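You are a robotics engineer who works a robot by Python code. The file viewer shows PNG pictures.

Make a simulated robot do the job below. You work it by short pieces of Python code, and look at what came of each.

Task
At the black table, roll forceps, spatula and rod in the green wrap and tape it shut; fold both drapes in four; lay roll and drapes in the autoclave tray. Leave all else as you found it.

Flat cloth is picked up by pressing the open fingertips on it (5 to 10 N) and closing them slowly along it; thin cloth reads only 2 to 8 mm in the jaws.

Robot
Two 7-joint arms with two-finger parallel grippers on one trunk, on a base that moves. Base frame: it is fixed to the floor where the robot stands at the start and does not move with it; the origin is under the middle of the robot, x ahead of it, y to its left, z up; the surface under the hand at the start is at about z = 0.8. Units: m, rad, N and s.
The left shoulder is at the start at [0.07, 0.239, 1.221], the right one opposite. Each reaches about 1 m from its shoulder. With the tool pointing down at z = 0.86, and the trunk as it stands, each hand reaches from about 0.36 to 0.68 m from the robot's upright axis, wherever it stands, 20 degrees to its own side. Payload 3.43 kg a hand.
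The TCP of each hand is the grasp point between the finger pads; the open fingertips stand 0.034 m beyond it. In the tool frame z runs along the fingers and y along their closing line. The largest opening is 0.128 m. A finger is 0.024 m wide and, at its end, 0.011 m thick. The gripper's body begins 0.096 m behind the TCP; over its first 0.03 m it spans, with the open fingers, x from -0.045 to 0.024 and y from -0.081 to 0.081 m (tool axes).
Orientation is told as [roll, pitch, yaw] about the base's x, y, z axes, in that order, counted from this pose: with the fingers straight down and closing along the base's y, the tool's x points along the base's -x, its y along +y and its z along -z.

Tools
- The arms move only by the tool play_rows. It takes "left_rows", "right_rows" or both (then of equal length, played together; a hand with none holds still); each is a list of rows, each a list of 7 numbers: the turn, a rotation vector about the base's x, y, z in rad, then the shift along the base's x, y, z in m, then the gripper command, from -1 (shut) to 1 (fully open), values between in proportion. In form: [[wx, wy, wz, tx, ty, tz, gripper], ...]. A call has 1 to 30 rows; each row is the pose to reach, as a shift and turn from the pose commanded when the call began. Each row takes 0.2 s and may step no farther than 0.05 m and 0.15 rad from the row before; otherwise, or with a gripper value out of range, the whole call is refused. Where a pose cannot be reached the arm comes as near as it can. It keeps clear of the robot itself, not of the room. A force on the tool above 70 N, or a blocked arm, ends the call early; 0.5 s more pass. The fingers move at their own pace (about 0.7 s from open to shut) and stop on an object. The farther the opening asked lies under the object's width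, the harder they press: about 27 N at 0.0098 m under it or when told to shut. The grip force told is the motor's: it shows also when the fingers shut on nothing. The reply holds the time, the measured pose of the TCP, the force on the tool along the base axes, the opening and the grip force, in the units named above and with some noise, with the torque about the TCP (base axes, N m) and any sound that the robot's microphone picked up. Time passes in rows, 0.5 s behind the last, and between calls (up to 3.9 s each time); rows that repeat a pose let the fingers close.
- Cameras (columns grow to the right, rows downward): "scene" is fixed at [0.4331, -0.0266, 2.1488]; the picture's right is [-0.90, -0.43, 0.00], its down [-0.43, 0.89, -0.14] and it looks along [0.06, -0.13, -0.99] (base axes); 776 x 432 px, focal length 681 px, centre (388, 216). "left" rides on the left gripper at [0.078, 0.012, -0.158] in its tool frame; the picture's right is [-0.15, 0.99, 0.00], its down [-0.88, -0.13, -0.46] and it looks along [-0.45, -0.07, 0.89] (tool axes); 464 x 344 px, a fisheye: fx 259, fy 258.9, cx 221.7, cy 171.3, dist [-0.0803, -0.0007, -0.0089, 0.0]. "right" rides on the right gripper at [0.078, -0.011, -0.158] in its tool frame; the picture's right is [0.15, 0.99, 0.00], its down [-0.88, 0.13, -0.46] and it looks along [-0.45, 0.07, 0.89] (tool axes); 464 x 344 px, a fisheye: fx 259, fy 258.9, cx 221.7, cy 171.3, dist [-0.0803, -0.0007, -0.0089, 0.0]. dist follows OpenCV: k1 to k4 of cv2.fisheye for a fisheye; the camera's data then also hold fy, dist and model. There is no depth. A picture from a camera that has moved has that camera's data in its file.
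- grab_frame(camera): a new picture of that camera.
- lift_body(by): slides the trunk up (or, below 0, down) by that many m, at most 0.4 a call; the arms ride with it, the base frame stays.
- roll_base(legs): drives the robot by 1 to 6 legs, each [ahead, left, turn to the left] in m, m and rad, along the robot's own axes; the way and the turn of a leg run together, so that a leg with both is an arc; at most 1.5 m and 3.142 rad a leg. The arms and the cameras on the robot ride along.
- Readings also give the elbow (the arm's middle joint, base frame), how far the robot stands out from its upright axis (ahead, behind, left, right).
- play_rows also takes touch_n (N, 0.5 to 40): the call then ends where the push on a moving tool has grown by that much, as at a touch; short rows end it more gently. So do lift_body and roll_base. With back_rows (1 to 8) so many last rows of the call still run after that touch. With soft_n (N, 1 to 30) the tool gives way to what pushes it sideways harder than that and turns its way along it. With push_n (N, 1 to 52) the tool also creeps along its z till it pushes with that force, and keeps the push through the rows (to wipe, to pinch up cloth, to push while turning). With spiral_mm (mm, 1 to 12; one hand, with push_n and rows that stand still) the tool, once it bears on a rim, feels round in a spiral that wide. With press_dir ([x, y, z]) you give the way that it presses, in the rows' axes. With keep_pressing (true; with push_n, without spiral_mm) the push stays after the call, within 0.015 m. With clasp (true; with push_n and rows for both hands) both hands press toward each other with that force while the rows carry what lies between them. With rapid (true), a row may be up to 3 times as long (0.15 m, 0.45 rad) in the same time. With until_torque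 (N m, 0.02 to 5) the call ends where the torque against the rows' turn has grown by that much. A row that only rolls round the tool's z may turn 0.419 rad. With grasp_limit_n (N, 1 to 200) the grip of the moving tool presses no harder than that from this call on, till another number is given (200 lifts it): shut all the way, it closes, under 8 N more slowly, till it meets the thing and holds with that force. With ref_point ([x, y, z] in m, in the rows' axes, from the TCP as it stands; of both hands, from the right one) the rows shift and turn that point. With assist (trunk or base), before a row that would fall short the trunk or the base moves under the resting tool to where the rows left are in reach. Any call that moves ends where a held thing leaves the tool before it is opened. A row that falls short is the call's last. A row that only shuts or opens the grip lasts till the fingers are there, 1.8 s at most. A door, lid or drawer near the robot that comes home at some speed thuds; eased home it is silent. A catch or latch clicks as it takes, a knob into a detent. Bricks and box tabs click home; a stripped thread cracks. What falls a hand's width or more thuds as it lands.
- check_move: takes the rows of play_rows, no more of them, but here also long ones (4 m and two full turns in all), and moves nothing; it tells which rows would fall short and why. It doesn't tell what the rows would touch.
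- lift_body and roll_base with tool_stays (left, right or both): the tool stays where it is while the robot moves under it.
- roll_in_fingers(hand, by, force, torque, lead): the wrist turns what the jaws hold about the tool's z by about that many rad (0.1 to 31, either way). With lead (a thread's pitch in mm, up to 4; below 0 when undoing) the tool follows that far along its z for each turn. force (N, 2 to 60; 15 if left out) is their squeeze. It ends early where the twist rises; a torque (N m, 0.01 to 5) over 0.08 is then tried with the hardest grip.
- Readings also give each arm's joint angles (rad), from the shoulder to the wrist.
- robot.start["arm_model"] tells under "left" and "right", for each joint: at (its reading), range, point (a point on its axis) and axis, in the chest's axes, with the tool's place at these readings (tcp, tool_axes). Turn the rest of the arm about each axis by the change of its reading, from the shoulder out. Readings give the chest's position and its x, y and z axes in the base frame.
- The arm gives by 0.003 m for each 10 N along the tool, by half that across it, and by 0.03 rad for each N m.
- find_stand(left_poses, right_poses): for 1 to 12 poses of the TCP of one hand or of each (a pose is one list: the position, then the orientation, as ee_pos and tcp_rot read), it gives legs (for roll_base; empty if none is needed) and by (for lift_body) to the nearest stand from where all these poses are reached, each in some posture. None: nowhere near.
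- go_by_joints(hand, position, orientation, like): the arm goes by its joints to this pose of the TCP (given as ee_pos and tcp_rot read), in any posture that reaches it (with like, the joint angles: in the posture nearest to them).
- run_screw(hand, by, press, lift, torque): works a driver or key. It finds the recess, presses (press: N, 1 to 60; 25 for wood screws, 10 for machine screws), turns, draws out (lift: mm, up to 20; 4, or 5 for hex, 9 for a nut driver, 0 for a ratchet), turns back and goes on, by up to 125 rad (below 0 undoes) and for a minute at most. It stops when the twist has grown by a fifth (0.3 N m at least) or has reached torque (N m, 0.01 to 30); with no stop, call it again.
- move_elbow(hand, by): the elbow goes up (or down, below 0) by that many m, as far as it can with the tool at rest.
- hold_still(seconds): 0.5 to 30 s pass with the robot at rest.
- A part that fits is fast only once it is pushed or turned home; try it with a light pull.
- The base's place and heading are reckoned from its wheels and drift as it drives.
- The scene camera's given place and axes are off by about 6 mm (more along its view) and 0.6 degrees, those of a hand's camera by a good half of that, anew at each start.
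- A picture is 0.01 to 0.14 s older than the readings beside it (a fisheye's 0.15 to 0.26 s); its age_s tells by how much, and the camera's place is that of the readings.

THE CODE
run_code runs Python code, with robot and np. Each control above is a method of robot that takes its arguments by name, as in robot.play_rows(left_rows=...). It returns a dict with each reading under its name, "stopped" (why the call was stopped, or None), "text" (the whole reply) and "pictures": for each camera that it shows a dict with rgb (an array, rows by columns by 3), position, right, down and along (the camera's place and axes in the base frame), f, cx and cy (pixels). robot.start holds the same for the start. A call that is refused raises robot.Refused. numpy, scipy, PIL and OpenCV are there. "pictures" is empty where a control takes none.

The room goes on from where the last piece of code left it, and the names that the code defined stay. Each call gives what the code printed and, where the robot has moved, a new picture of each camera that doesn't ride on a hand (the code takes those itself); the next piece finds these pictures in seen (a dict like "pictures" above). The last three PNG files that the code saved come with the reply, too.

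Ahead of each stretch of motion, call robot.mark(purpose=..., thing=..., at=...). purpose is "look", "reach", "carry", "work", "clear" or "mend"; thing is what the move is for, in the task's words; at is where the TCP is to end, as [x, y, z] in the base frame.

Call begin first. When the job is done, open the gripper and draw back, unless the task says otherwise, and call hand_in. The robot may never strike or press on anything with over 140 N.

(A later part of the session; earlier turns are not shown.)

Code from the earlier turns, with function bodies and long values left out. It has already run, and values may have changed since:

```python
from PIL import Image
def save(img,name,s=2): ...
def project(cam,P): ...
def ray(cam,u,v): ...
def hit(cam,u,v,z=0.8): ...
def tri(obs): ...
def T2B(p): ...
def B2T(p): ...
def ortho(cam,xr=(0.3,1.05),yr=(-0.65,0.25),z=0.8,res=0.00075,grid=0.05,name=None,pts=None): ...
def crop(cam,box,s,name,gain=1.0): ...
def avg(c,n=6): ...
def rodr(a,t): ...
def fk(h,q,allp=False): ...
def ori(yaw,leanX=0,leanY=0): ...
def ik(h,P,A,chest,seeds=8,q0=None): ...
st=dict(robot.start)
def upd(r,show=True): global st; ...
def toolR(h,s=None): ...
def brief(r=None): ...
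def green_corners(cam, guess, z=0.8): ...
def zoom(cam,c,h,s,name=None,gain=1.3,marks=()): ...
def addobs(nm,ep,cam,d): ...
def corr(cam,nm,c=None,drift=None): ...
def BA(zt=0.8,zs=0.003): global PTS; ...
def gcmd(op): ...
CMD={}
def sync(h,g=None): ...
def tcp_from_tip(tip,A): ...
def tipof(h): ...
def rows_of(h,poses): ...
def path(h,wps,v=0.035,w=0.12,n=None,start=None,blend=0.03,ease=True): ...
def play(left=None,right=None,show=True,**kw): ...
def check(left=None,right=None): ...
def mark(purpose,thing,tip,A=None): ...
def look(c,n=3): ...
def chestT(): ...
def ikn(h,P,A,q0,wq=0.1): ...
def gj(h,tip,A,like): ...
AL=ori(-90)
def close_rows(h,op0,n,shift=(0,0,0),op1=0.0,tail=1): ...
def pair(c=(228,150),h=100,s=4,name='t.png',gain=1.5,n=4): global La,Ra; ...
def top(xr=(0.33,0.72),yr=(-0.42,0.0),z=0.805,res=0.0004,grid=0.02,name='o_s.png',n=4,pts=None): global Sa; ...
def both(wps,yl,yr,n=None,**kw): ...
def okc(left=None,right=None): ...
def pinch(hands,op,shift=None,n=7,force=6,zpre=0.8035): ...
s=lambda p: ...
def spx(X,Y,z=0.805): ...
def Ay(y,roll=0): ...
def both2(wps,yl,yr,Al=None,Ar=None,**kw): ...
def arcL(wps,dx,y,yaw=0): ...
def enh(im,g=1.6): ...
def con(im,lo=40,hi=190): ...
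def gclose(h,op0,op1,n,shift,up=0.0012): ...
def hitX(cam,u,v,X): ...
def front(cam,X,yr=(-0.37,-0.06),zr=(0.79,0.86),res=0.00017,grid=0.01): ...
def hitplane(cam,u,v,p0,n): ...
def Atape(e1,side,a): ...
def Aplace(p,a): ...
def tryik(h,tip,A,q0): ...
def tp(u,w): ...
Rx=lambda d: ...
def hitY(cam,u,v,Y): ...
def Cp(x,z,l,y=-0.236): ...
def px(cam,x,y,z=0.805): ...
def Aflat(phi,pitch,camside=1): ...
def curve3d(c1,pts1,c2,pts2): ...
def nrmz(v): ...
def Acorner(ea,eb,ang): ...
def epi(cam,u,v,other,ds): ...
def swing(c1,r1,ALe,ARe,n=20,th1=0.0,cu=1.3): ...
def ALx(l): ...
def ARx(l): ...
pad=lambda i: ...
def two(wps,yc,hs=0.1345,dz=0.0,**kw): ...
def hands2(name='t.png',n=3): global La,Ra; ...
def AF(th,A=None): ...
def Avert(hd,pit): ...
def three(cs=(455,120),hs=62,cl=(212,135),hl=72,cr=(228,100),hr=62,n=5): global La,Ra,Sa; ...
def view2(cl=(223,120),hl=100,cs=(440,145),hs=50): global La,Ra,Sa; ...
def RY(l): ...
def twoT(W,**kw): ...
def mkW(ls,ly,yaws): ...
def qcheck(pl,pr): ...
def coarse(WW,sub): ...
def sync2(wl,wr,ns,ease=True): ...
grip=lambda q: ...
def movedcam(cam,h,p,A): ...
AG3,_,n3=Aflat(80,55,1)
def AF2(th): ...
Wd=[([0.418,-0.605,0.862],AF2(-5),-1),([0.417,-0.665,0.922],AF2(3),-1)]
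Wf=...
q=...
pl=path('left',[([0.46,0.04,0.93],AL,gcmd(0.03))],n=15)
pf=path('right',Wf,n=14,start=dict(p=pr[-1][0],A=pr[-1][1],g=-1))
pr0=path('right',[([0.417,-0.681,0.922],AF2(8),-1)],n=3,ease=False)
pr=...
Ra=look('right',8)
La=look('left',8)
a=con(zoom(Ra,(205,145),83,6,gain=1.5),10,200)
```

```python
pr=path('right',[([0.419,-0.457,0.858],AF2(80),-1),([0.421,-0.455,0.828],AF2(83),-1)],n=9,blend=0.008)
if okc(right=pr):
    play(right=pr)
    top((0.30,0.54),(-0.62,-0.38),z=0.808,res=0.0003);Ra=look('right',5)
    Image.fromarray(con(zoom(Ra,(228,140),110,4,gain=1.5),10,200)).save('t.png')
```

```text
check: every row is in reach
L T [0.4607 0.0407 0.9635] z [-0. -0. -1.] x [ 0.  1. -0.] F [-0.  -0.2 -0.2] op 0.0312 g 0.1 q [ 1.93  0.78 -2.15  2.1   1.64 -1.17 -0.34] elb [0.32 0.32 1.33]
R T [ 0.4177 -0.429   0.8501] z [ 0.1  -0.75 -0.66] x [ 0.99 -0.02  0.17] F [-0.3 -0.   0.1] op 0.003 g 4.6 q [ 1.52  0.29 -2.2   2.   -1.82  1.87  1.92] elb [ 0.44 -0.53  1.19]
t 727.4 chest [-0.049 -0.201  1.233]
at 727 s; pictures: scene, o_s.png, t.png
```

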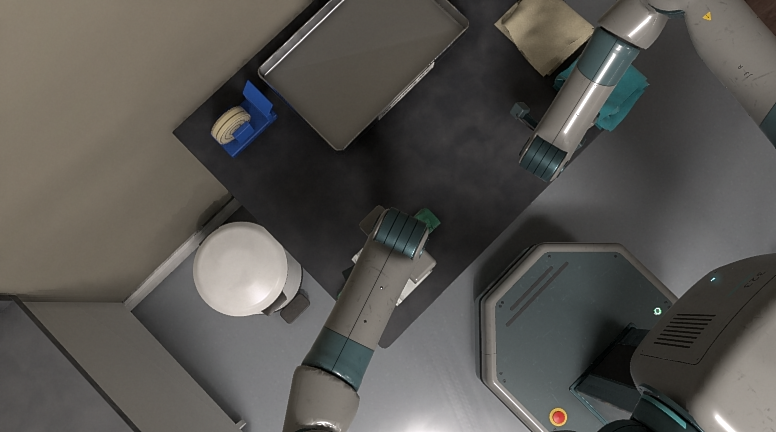

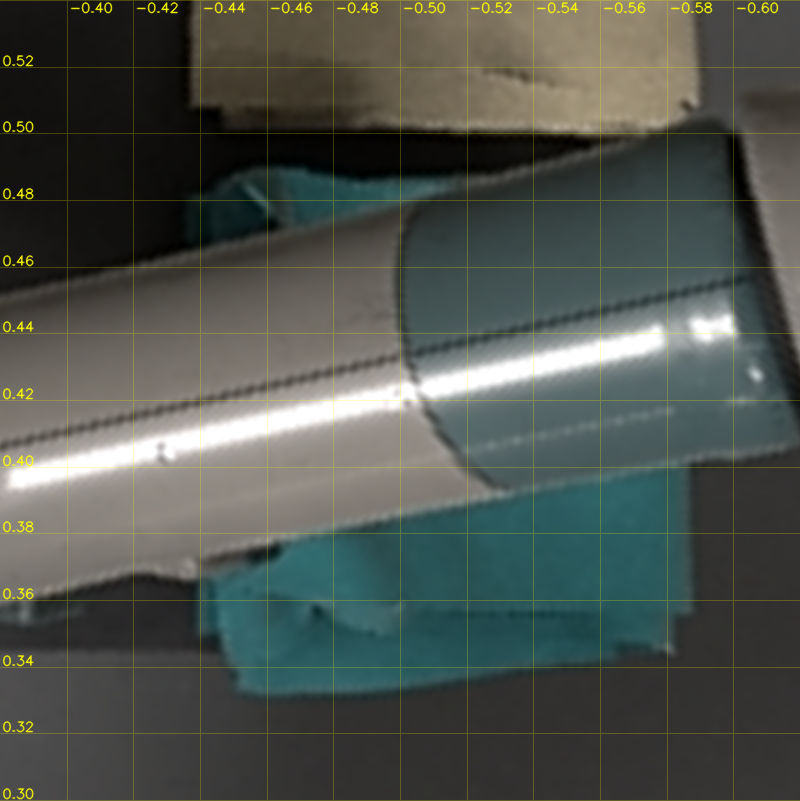

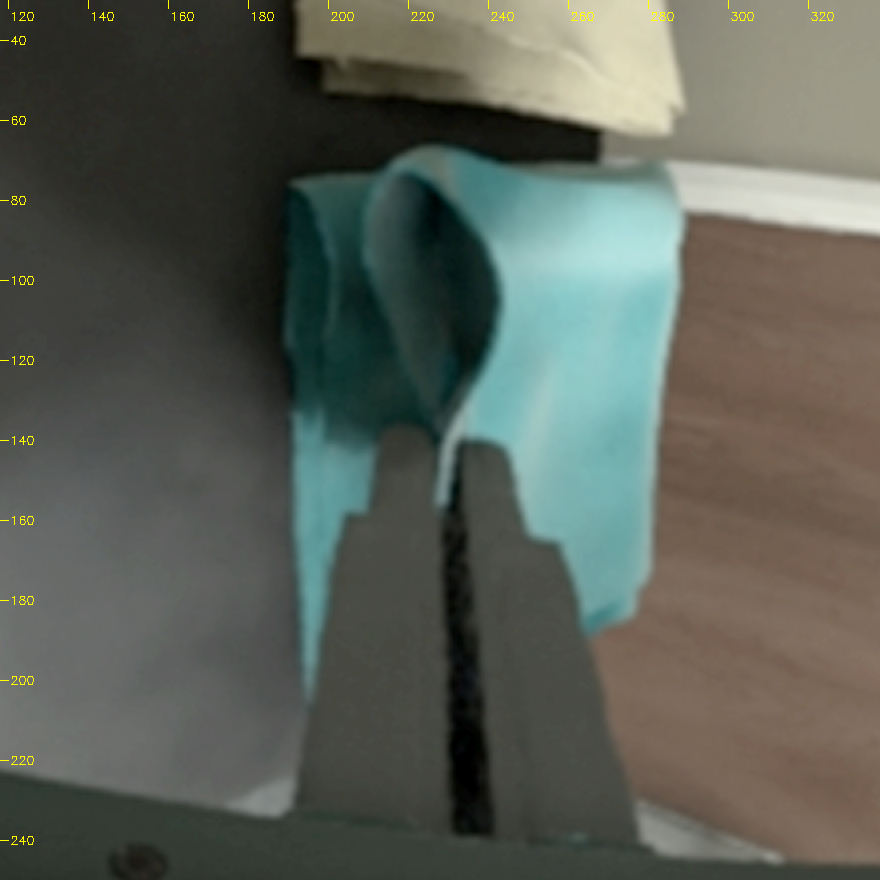

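```python
A=AF2(83);g1=gcmd(0.016)
t1=np.array([0.419,-0.452,0.828])
play(right=path('right',[(t1,A,-1)],n=2,ease=False),show=False)
mark('clear','teal drape',[0.43,-0.42,0.93],AF2(50))
c=CMD['right'];pr=[(c['p']+[0,0,0.001*i],A,g1) for i in (1,2,3)]
pr+=path('right',[(t1-0.04*A[:,2]+[0,0,0.003],A,g1),([0.44,-0.46,0.925],AF2(45),g1)],v=0.018,start=dict(p=pr[-1][0],A=A,g=g1),blend=0.012)
if okc(right=pr):
    play(right=pr)
    top((0.30,0.54),(-0.62,-0.38),z=0.808,res=0.0003);Ra=look('right',5)
    Image.fromarray(con(zoom(Ra,(228,140),110,4,gain=1.5),10,200)).save('t.png')
```

```text
check: every row is in reach
L T [0.4606 0.04   0.9635] z [-0. -0. -1.] x [ 0.  1. -0.] F [-0.1 -0.8 -0.3] op 0.0312 g 0.1 q [ 1.93  0.78 -2.15  2.1   1.64 -1.17 -0.34] elb [0.32 0.32 1.33]
R T [ 0.4363 -0.4542  0.957 ] z [ 0.1  -0.18 -0.98] x [ 0.99 -0.11  0.12] F [-0.3  0.8 -0.3] op 0.016 g 0.0 q [ 1.77  0.81 -1.96  2.26 -1.75  1.46  1.59] elb [ 0.33 -0.73  1.28]
t 731.1 chest [-0.049 -0.202  1.233]
at 731 s; pictures: scene, o_s.png, t.png
```

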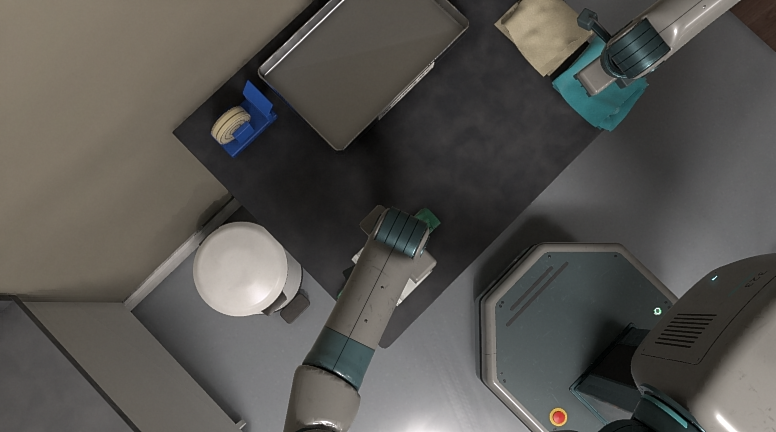

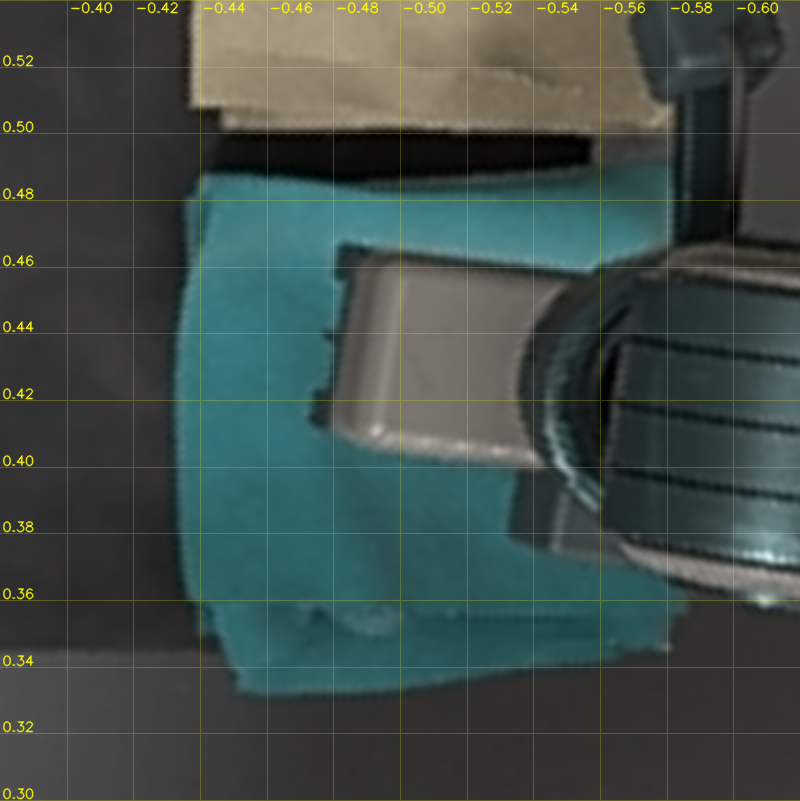

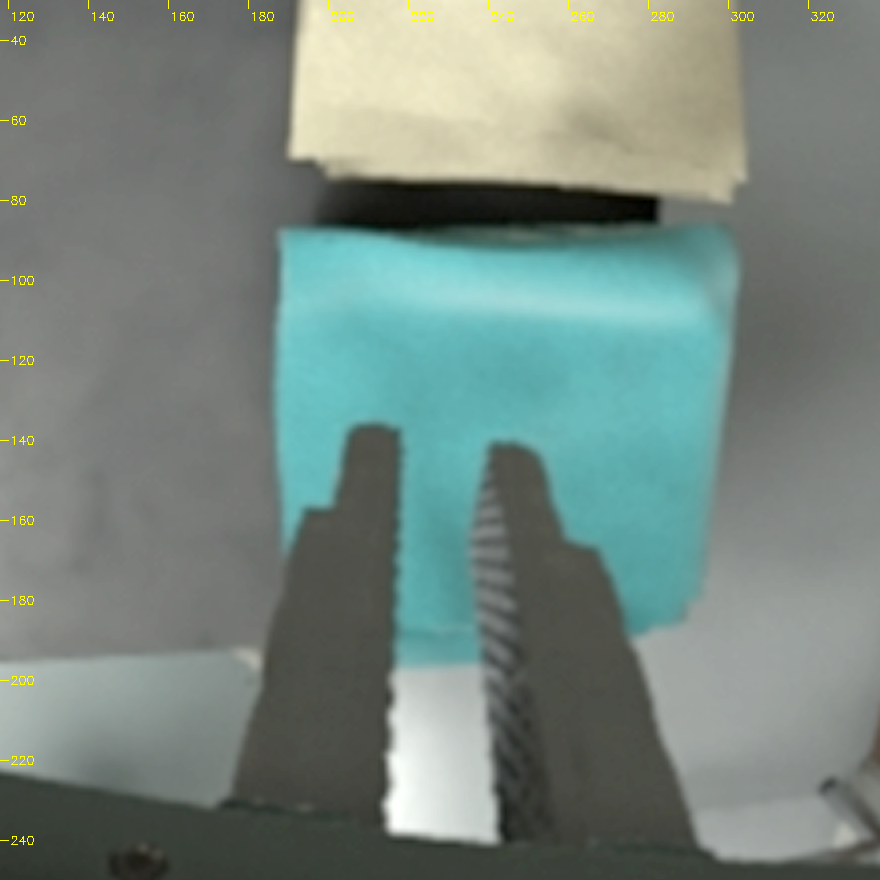

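```python
AG4=Aflat(92,10,1)[0]
pre=np.array([0.415,-0.622,0.807])
pr=path('right',[([0.425,-0.59,0.90],Aflat(86,50,1)[0],gcmd(0.035)),([0.416,-0.635,0.835],Aflat(90,22,1)[0],gcmd(0.05)),(pre,AG4,gcmd(0.055))],v=0.022,w=0.11,blend=0.02)
q=st['right_joint angles']
for p,A in [(pre,AG4),([0.415,-0.60,0.92],Aflat(80,30,1)[0]),([0.55,-0.42,1.0],Aflat(40,40,1)[0]),([0.72,-0.22,1.0],Aflat(12,38,1)[0]),([0.845,-0.125,0.96],Aflat(2,32,1)[0]),([0.775,-0.125,0.822],Aflat(2,45,1)[0])]:
    a=tryik('right',p,A,q);q=a[0];print(a)
if okc(right=pr):
    mark('reach','teal drape',[0.413,-0.566,0.808],AG4)
    play(right=pr+[pr[-1]])
    top((0.30,0.54),(-0.64,-0.40),z=0.808,res=0.0003);Ra=look('right',6)
    Image.fromarray(con(zoom(Ra,(228,130),100,5,gain=1.6),10,210)).save('t.png')
```

```text
(array([ 0.69,  1.08, -1.33,  0.93, -0.26,  1.65, -0.71]), np.float64(0.0), array([ 0.17, -0.8 ,  1.06]))
(array([ 0.76,  1.5 , -1.21,  1.7 , -0.49,  1.03, -0.22]), np.float64(0.0), array([ 0.07, -0.86,  1.2 ]))
(array([ 0.67,  1.05, -0.62,  2.26, -2.06,  1.07,  1.87]), np.float64(0.0), array([ 0.18, -0.8 ,  1.07]))
(array([ 1.12,  0.37, -1.13,  1.81, -2.72,  1.42,  2.58]), np.float64(0.0), array([ 0.39, -0.57,  1.07]))
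(array([ 1.3 ,  0.03, -1.46,  1.12, -2.82,  1.12,  2.88]), np.float64(0.0), array([ 0.43, -0.42,  1.12]))
(array([ 1.15,  0.03, -1.47,  1.14, -2.74,  1.15,  2.86]), np.float64(0.0), array([ 0.41, -0.42,  1.06]))
check: every row is in reach
L T [0.4604 0.0391 0.964 ] z [-0. -0. -1.] x [ 0.  1. -0.] F [-0.1 -0.4 -0.5] op 0.0312 g 0.0 q [ 1.93  0.78 -2.15  2.1   1.64 -1.16 -0.34] elb [0.32 0.32 1.33]
R T [ 0.416  -0.6552  0.812 ] z [-0.03  0.98 -0.17] x [1.   0.03 0.  ] F [ 0.6  0.  -0.3] op 0.0551 g 0.1 q [ 0.96  1.09 -1.86  0.96 -0.    1.61 -0.87] elb [ 0.2  -0.81  1.1 ]
t 735.6 chest [-0.05  -0.204  1.234]
at 736 s; pictures: scene, o_s.png, t.png
```

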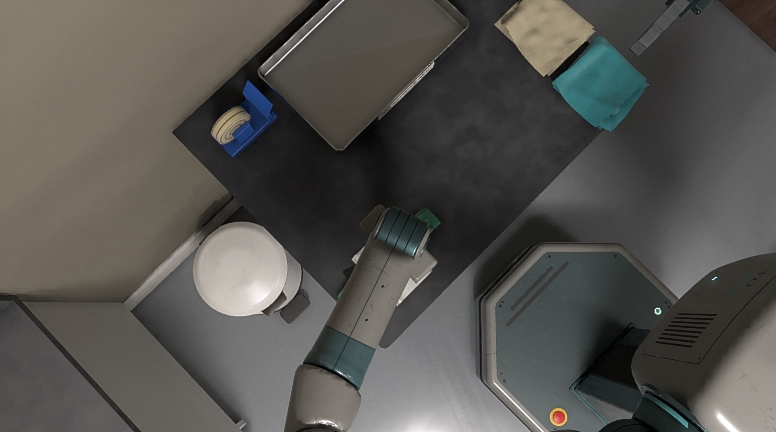

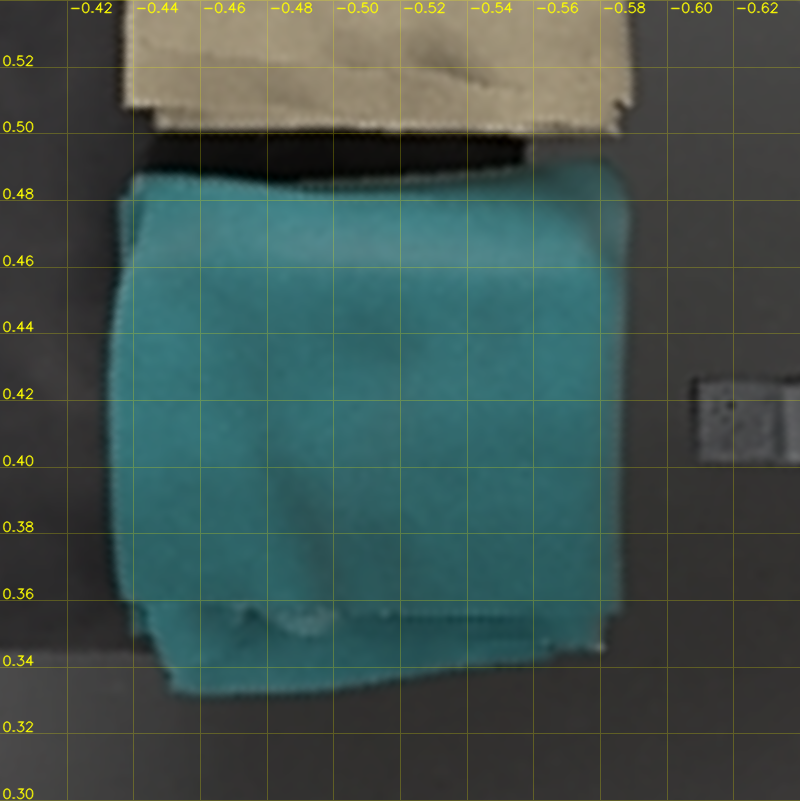

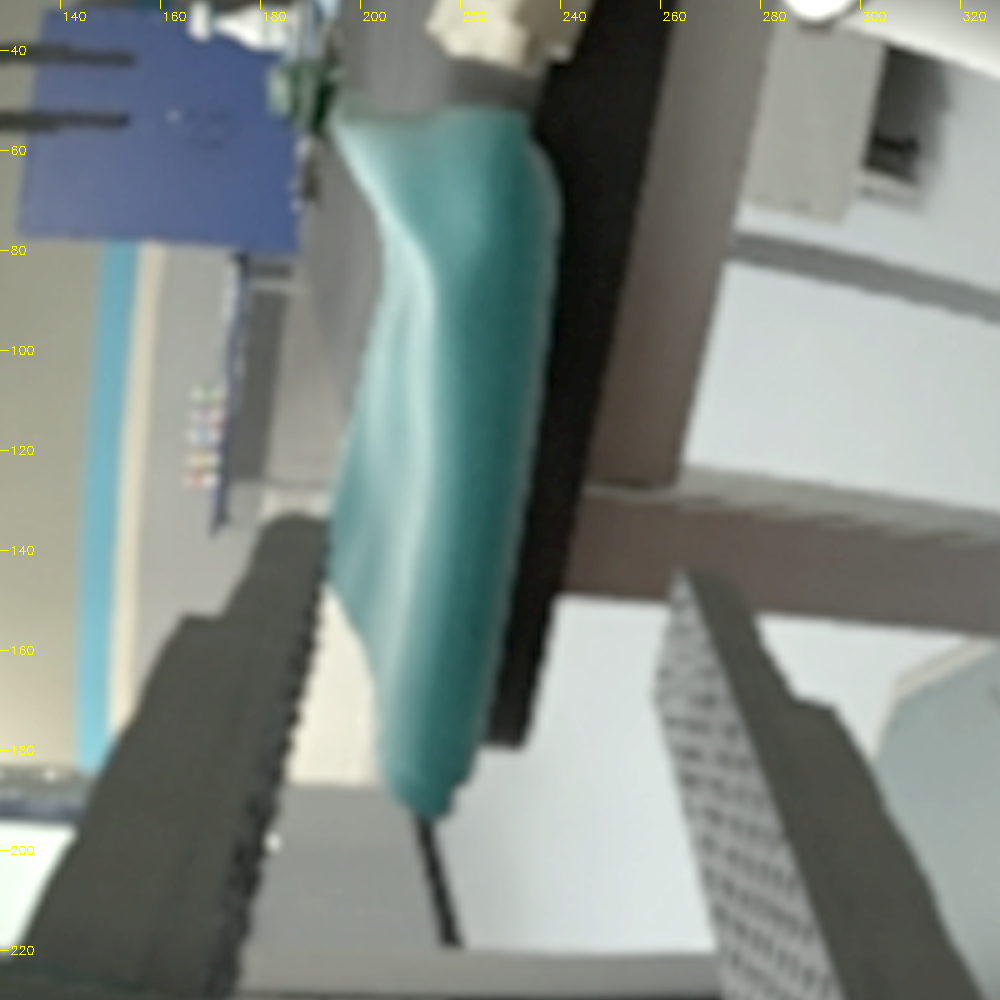

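```python
AFl=lambda hd,p:Aflat(hd,p,1)[0]
gpT=np.array([0.413,-0.566,0.806])
for pm in(5,12):
    Wc=[(gpT,AG4,-1),([0.42,-0.575,0.90],AFl(85,12),-1),([0.52,-0.46,0.99],AFl(50,pm),-1),([0.68,-0.27,1.0],AFl(18,pm),-1),([0.80,-0.14,0.975],AFl(2,22),-1),([0.825,-0.13,0.94],AFl(2,30),-1),([0.775,-0.13,0.822],AFl(2,45),-1)]
    pr=path('right',Wc,n=30,ease=False);q=st['right_joint angles']
    for i,p in enumerate(pr):
        a=ikn('right',p[0],p[1],np.array(q),wq=0.4);q=a[0]
        if i%4==1: print(a[0].round(2),round(a[1],4),a[2].round(2))
    print(pm,qcheck(None,pr))
```

```text
[ 0.94  1.14 -1.76  1.17 -0.06  1.44 -0.8 ] 0.0 [ 0.19 -0.81  1.11]
[ 0.95  1.37 -1.59  1.59 -0.02  1.07 -0.61] 0.0 [ 0.12 -0.85  1.17]
[ 0.78  1.39 -1.36  2.    0.53  0.43 -0.98] 0.0 [ 0.1  -0.86  1.16]
[ 0.21  0.84 -0.45  2.16  0.58 -0.36 -1.27] 0.0 [ 0.11 -0.75  0.95]
[ 0.31  0.28 -0.43  2.07  0.06 -0.76 -1.24] 0.0 [ 0.17 -0.55  0.85]
[ 0.54 -0.01 -0.56  1.75 -0.3  -1.03 -1.04] 0.0 [ 0.26 -0.42  0.88]
[ 0.87 -0.1  -0.78  1.24 -0.19 -1.19 -0.75] 0.0 [ 0.36 -0.37  0.98]
[ 0.89 -0.05 -0.96  1.15  0.07 -1.24 -0.65] 0.0 [ 0.36 -0.39  0.98]
5 every row is in reach
[ 0.94  1.14 -1.76  1.17 -0.06  1.44 -0.8 ] 0.0 [ 0.19 -0.81  1.11]
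[ 0.97  1.38 -1.59  1.6  -0.05  1.06 -0.58] 0.0 [ 0.11 -0.85  1.17]
[ 0.87  1.42 -1.38  2.05  0.3   0.3  -0.72] 0.0 [ 0.1  -0.86  1.18]
[ 0.51  1.04 -0.82  2.2   0.25 -0.43 -0.74] 0.0 [ 0.16 -0.8   1.04]
[ 0.6   0.56 -0.83  2.1  -0.03 -0.95 -0.72] 0.0 [ 0.25 -0.65  0.94]
[ 0.76  0.2  -0.88  1.75 -0.19 -1.17 -0.69] 0.0 [ 0.33 -0.5   0.94]
[ 0.96 -0.03 -0.96  1.24 -0.08 -1.2  -0.6 ] 0.0 [ 0.38 -0.4   1.  ]
[ 0.94 -0.02 -1.08  1.15  0.15 -1.23 -0.57] 0.0 [ 0.37 -0.4   1.  ]
12 every row is in reach
at 736 s; pictures: scene
```

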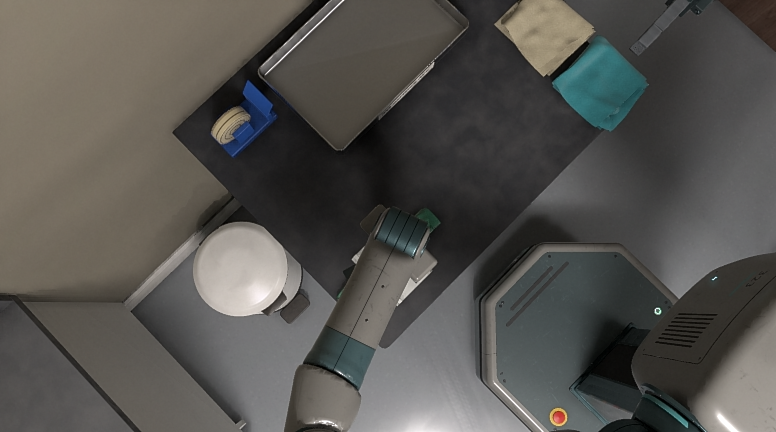

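```python
pr=path('right',[(gpT+[0,-0.0005,0],AG4,gcmd(0.046))],n=7)
play(right=pr+[pr[-1]],show=False)
Ra=look('right',3);a=con(zoom(Ra,(232,140),100,4,gain=1.6),10,210)
play(right=[(pr[-1][0],AG4,-1)])
Ra=look('right',4);Sa=look('scene',4)
Image.fromarray(np.hstack([a,con(zoom(Ra,(232,140),100,4,gain=1.6),10,210)])).save('t.png')
```

```text
L T [0.4604 0.0392 0.964 ] z [-0. -0. -1.] x [ 0.  1. -0.] F [ 0.5 -0.5 -0.3] op 0.0312 g 0.1 q [ 1.93  0.78 -2.15  2.1   1.64 -1.17 -0.35] elb [0.32 0.32 1.33]
R T [ 0.4144 -0.5995  0.8111] z [-0.03  0.98 -0.17] x [1.   0.04 0.01] F [ 0.6 -0.6 -0.9] op 0.0038 g 27.0 q [ 1.    1.12 -1.88  1.17  0.    1.42 -0.86] elb [ 0.2  -0.81  1.11]
t 737.9 chest [-0.05  -0.203  1.234]
at 738 s; pictures: scene, t.png
```

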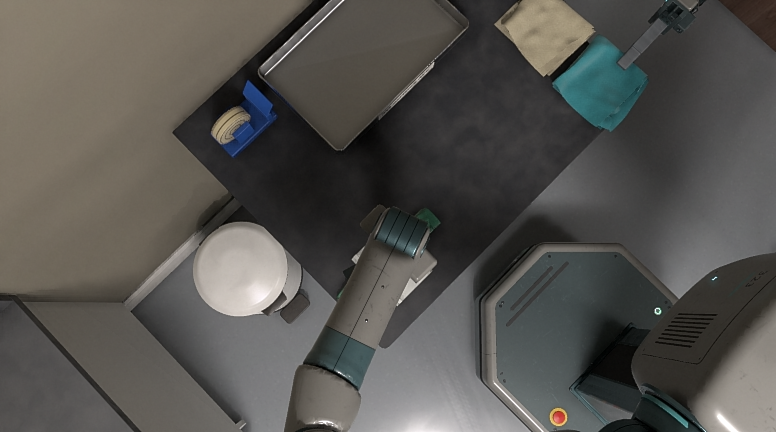

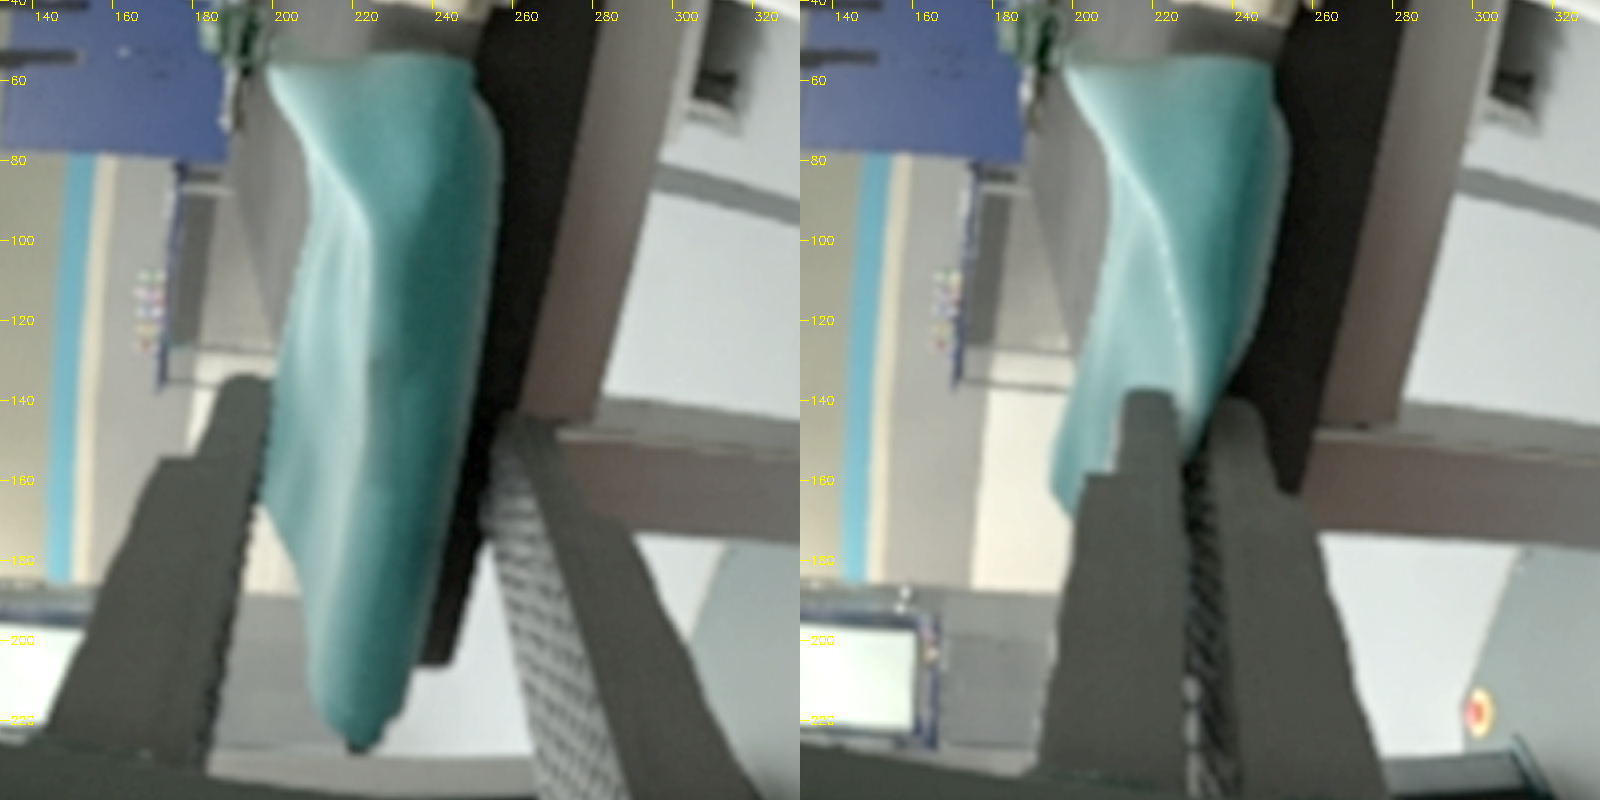

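```python
Wc=[([0.415,-0.55,0.89],AFl(90,14),-1),([0.44,-0.51,0.985],AFl(72,14),-1),([0.54,-0.43,1.015],AFl(46,13),-1),([0.68,-0.27,1.015],AFl(18,15),-1),([0.79,-0.135,0.985],AFl(2,32),-1)]
pr=path('right',Wc,v=0.024,w=0.09,blend=0.04);print(len(pr))
if okc(right=pr):
    mark('carry','teal drape',[0.775,-0.13,0.822],AFl(2,45))
    play(right=pr+[pr[-1]]*2)
    Sa=look('scene',5);zoom(Sa,(345,75),90,5,name='s.png');hands2()
```

```text
38
check: every row is in reach
L T [0.4604 0.0411 0.9635] z [-0. -0. -1.] x [ 0.  1. -0.] F [-0.1 -0.1  0.4] op 0.0312 g 0.1 q [ 1.93  0.78 -2.15  2.11  1.64 -1.17 -0.34] elb [0.32 0.32 1.33]
R T [ 0.7612 -0.1359  1.0027] z [ 0.85  0.03 -0.53] x [ 0.04 -1.    0.  ] F [-0.4 -0.  -1.5] op 0.0038 g 26.9 q [ 0.92 -0.05 -0.83  1.43 -0.08 -1.39 -0.75] elb [ 0.37 -0.39  1.  ]
t 748.0 chest [-0.049 -0.201  1.234]
at 748 s; pictures: scene, s.png, t.png
```

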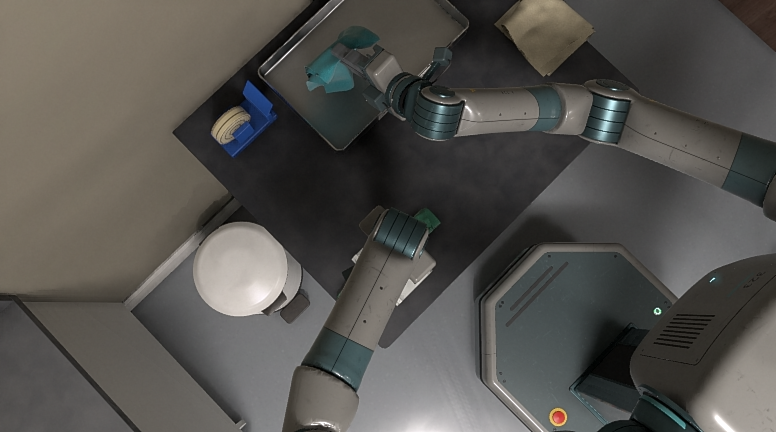

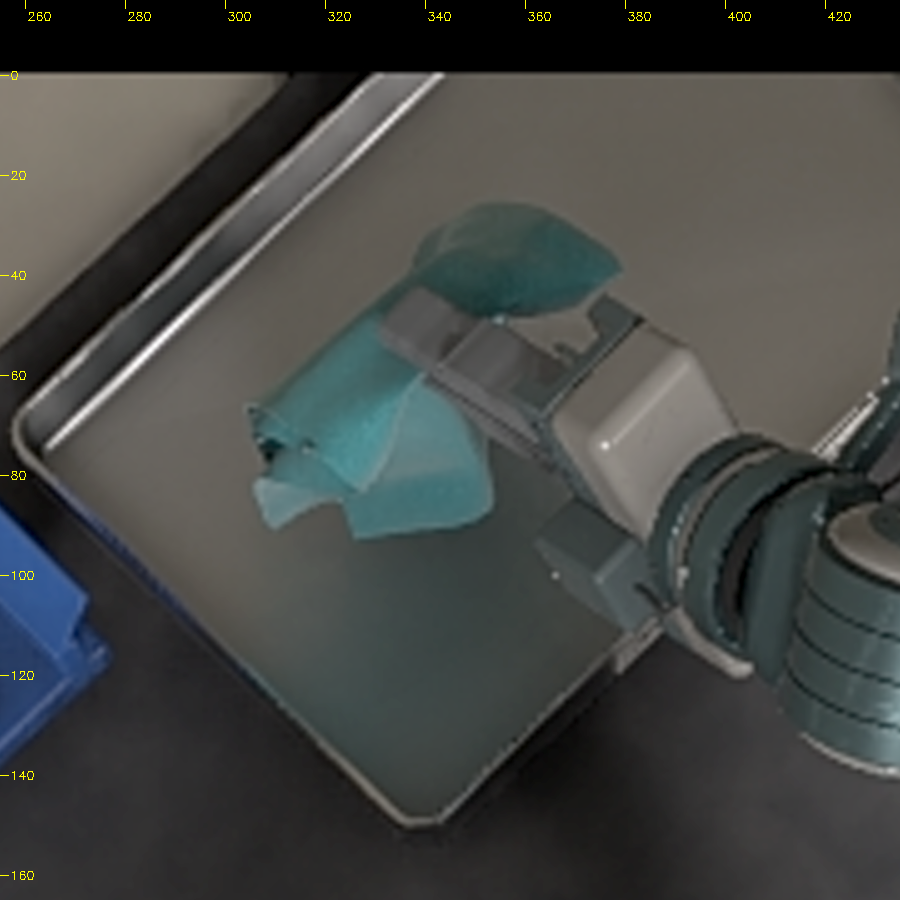

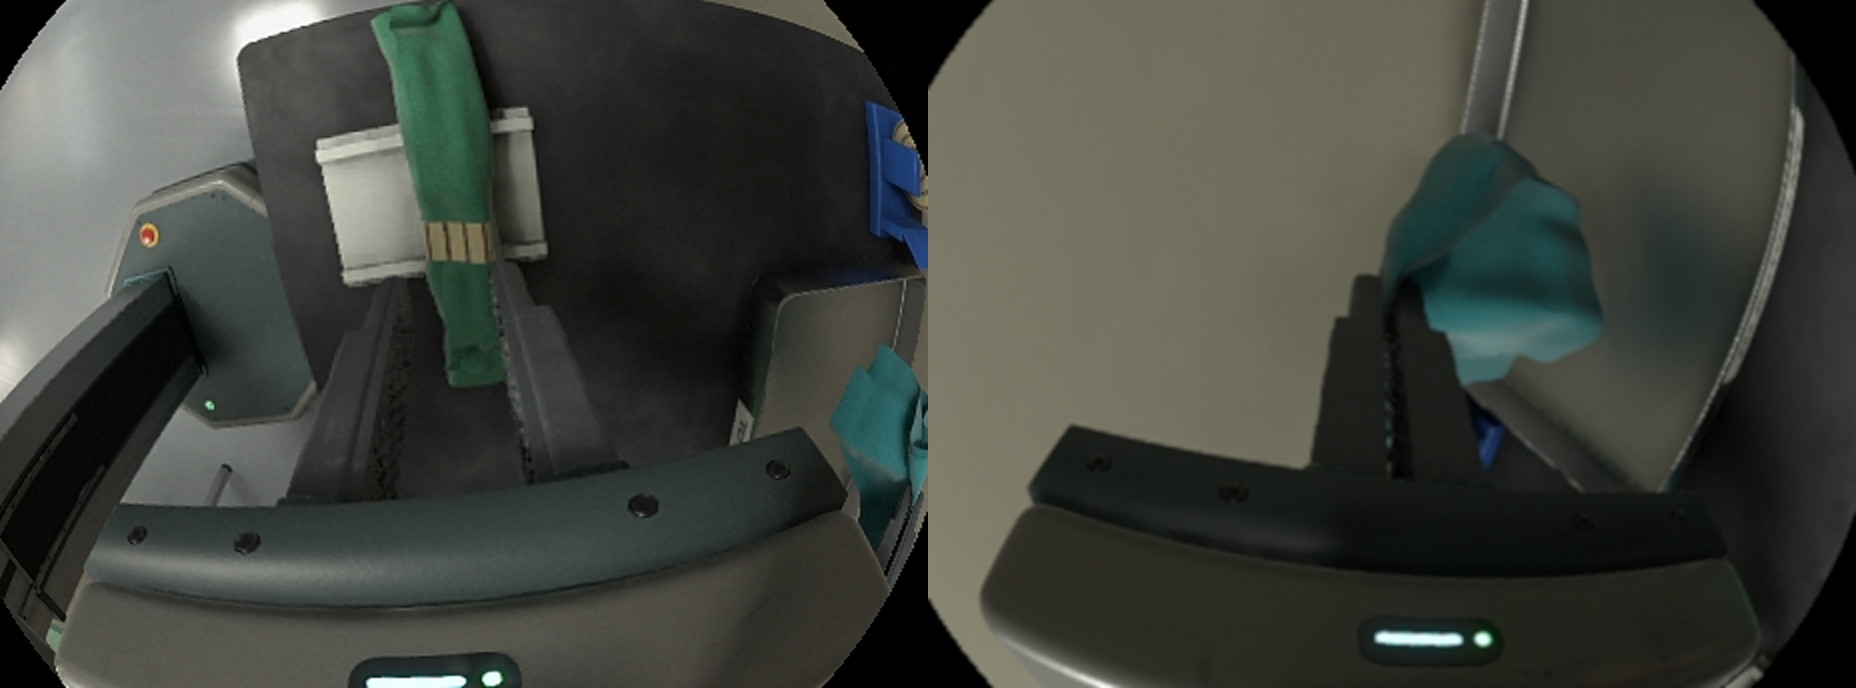

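```python
Sa=look('scene',8);La=look('left',8);Ra=look('right',6)
for nm,obs in dict(c2=[(Sa,310,90.5),(La,442,173)],c1=[(Sa,326,93),(La,430,184)],bulge=[(Sa,353,85),(La,416,209),(Ra,337,163)]).items():
    p,e=tri(obs);print(nm,B2T(p).round(4),e,project(Ra,p).round(0))
Image.fromarray(np.hstack([con(zoom(Ra,(275,130),80,6,gain=1.6),10,200),con(zoom(La,(430,225),60,8,gain=1.4),10,200)])).save('t.png')
for X in(0.86,0.88,0.90,0.92):
    for pit in(10,25):
        print(X,pit,qcheck(None,path('right',[([X,-0.135,0.94],AFl(2,pit),-1)],n=2))[:90])
```

```text
c2 [ 0.802  -0.0646  0.8712] [array([-0.4,  0.1]), array([-0.2,  0.4])] [287. 191.]
c1 [ 0.7785 -0.0849  0.8642] [array([-0.2,  0. ]), array([-0.1,  0.2])] [309. 186.]
bulge [ 0.7538 -0.1305  0.8658] [array([-1.7,  0.7]), array([-0.8,  1.6]), array([ 0.3, -0.9])] [337. 162.]
0.86 10 every row is in reach
0.86 25 every row is in reach
0.88 10 every row is in reach
0.88 25 every row is in reach
0.9 10 every row is in reach
0.9 25 every row is in reach
0.92 10 every row is in reach
0.92 25 every row is in reach
at 748 s; pictures: scene, t.png
```

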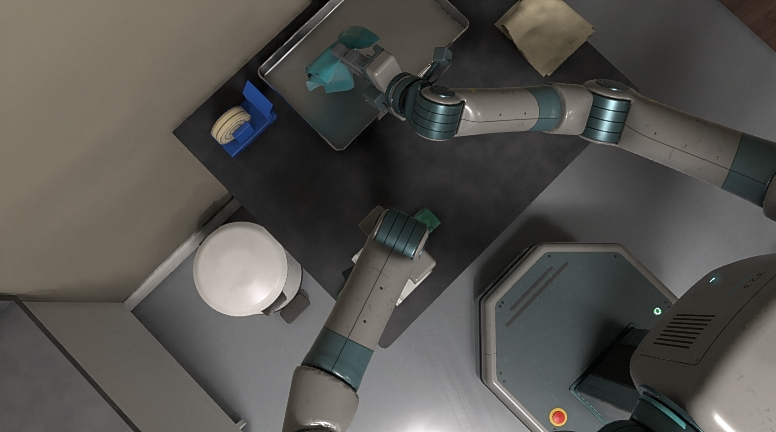

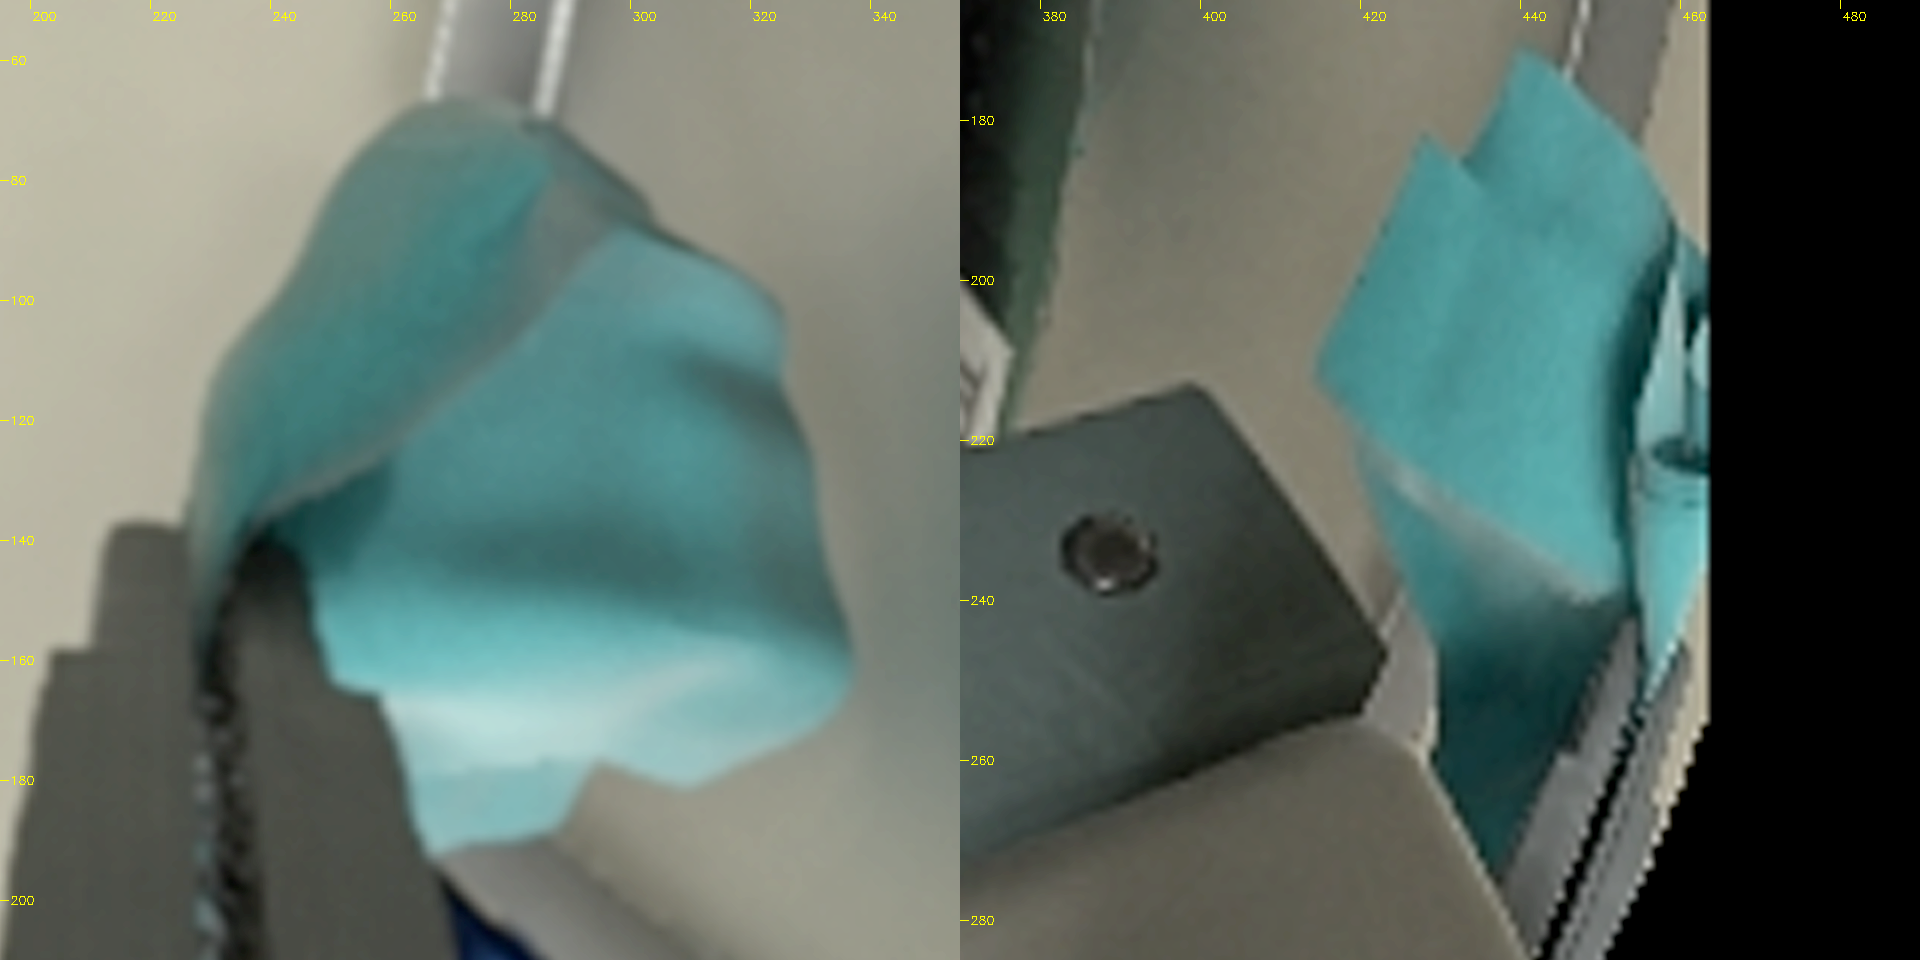

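```python
Y=-0.13
Wl=[([0.905,Y,0.975],AFl(2,14),-1),([0.912,Y,0.935],AFl(2,12),-1),([0.86,Y,0.902],AFl(2,20),-1),([0.81,Y,0.862],AFl(2,32),-1),([0.768,Y,0.83],AFl(2,44),-1)]
_,p1=sync2(Wl[:2],Wl[:2],[9,4])
pall=path('right',Wl,n=30)
if okc(right=pall):
    play(right=p1,show=False)
    Sa=look('scene',3);a=zoom(Sa,(320,60),75,5)
    _,p2=sync2(Wl[2:],Wl[2:],[7,6,7])
    play(right=p2+[p2[-1]])
    Sa=look('scene',5);Image.fromarray(np.hstack([a,zoom(Sa,(330,70),75,5)])).save('s.png');hands2()
```

```text
check: every row is in reach
L T [0.4604 0.0411 0.9635] z [-0. -0. -1.] x [ 0.  1. -0.] F [ 0.2 -0.2  0.2] op 0.0312 g 0.0 q [ 1.93  0.78 -2.15  2.11  1.64 -1.17 -0.34] elb [0.32 0.32 1.33]
R T [ 0.7429 -0.1308  0.8529] z [ 0.72  0.02 -0.7 ] x [ 0.04 -1.    0.01] F [ 0.2 -0.2 -0.9] op 0.0034 g 26.7 q [ 0.81 -0.09 -0.83  1.23 -0.05 -1.28 -0.75] elb [ 0.34 -0.38  0.96]
t 757.2 chest [-0.049 -0.201  1.234]
at 757 s; pictures: scene, s.png, t.png
```

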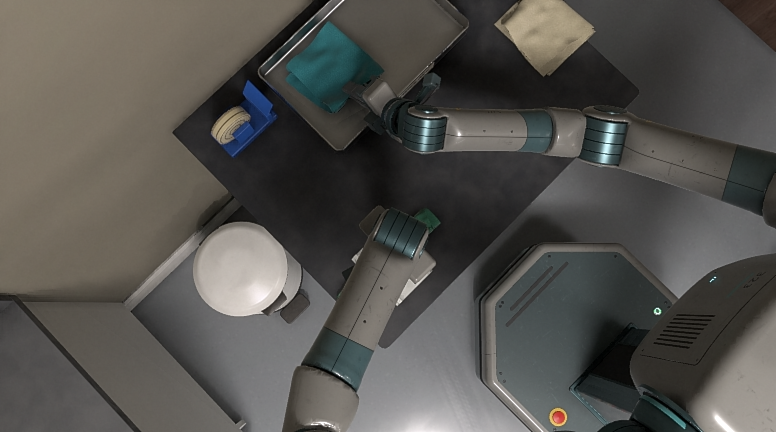

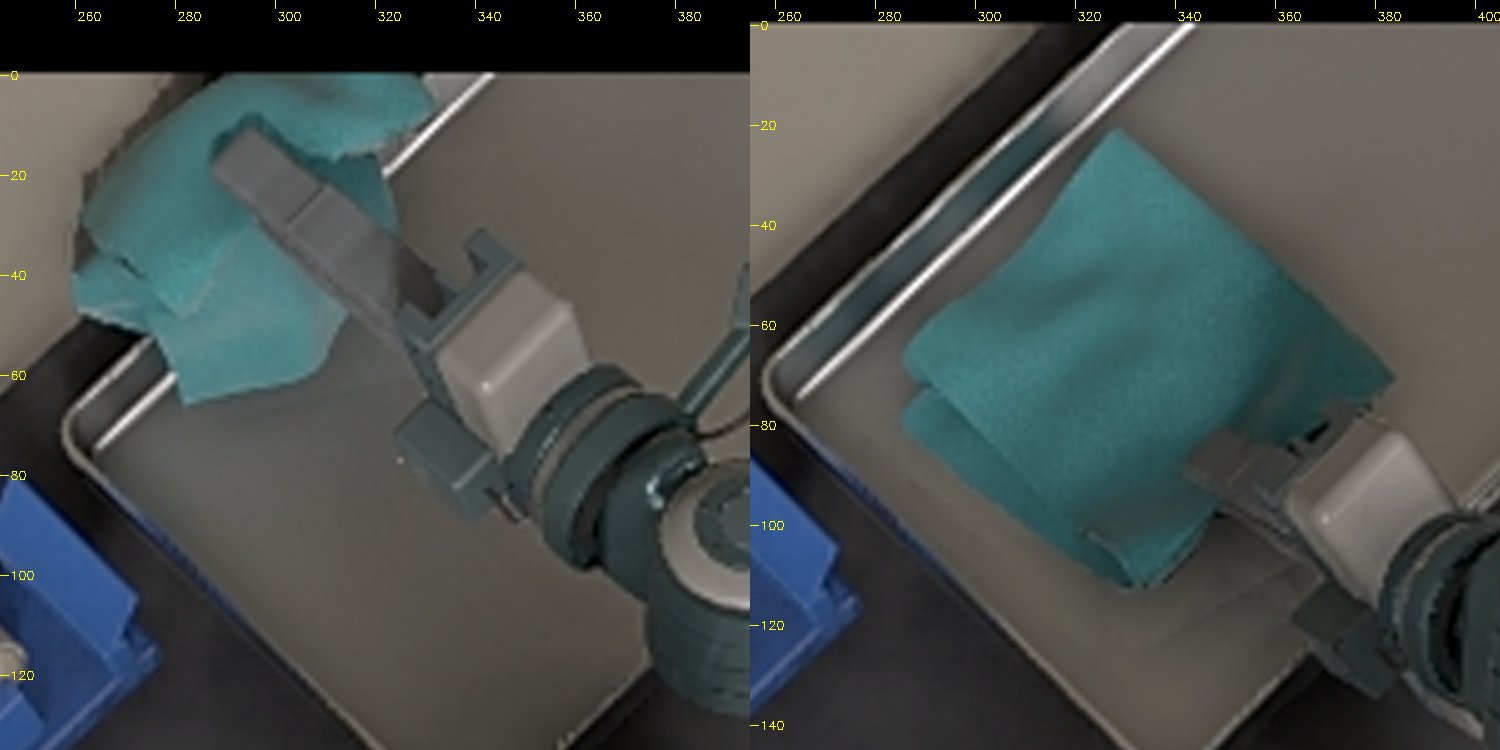

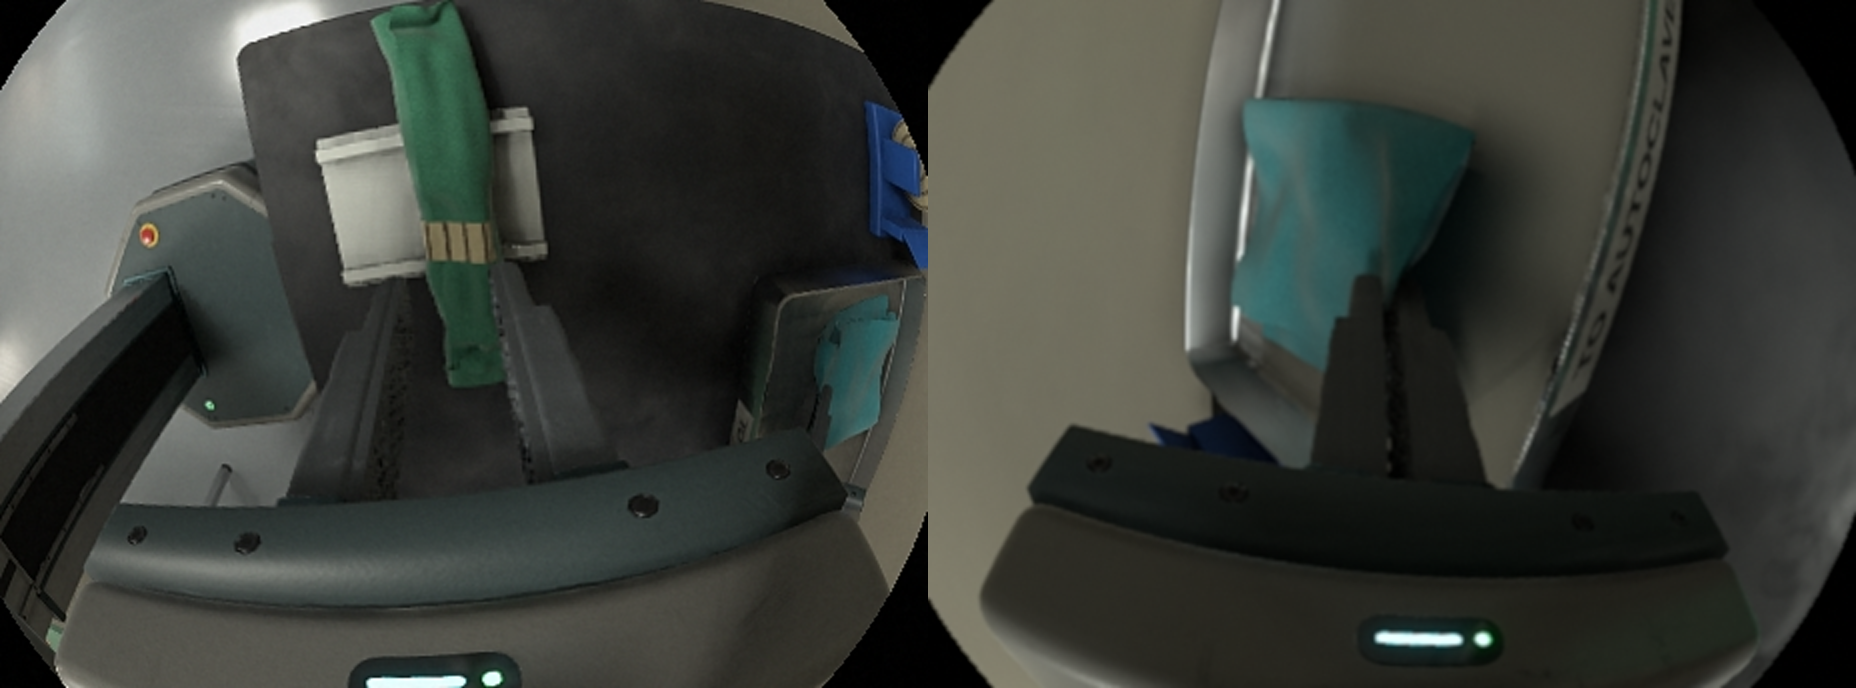

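```python
top((0.67,0.95),(-0.27,0.0),z=0.808,res=0.0003,n=8);La=look('left',8);Ra=look('right',6)
Image.fromarray(np.hstack([con(zoom(Ra,(215,115),80,6,gain=1.6),10,170),con(zoom(La,(425,185),48,10,gain=1.4),10,180)])).save('t.png')
```

```text
at 757 s; pictures: o_s.png, t.png
```

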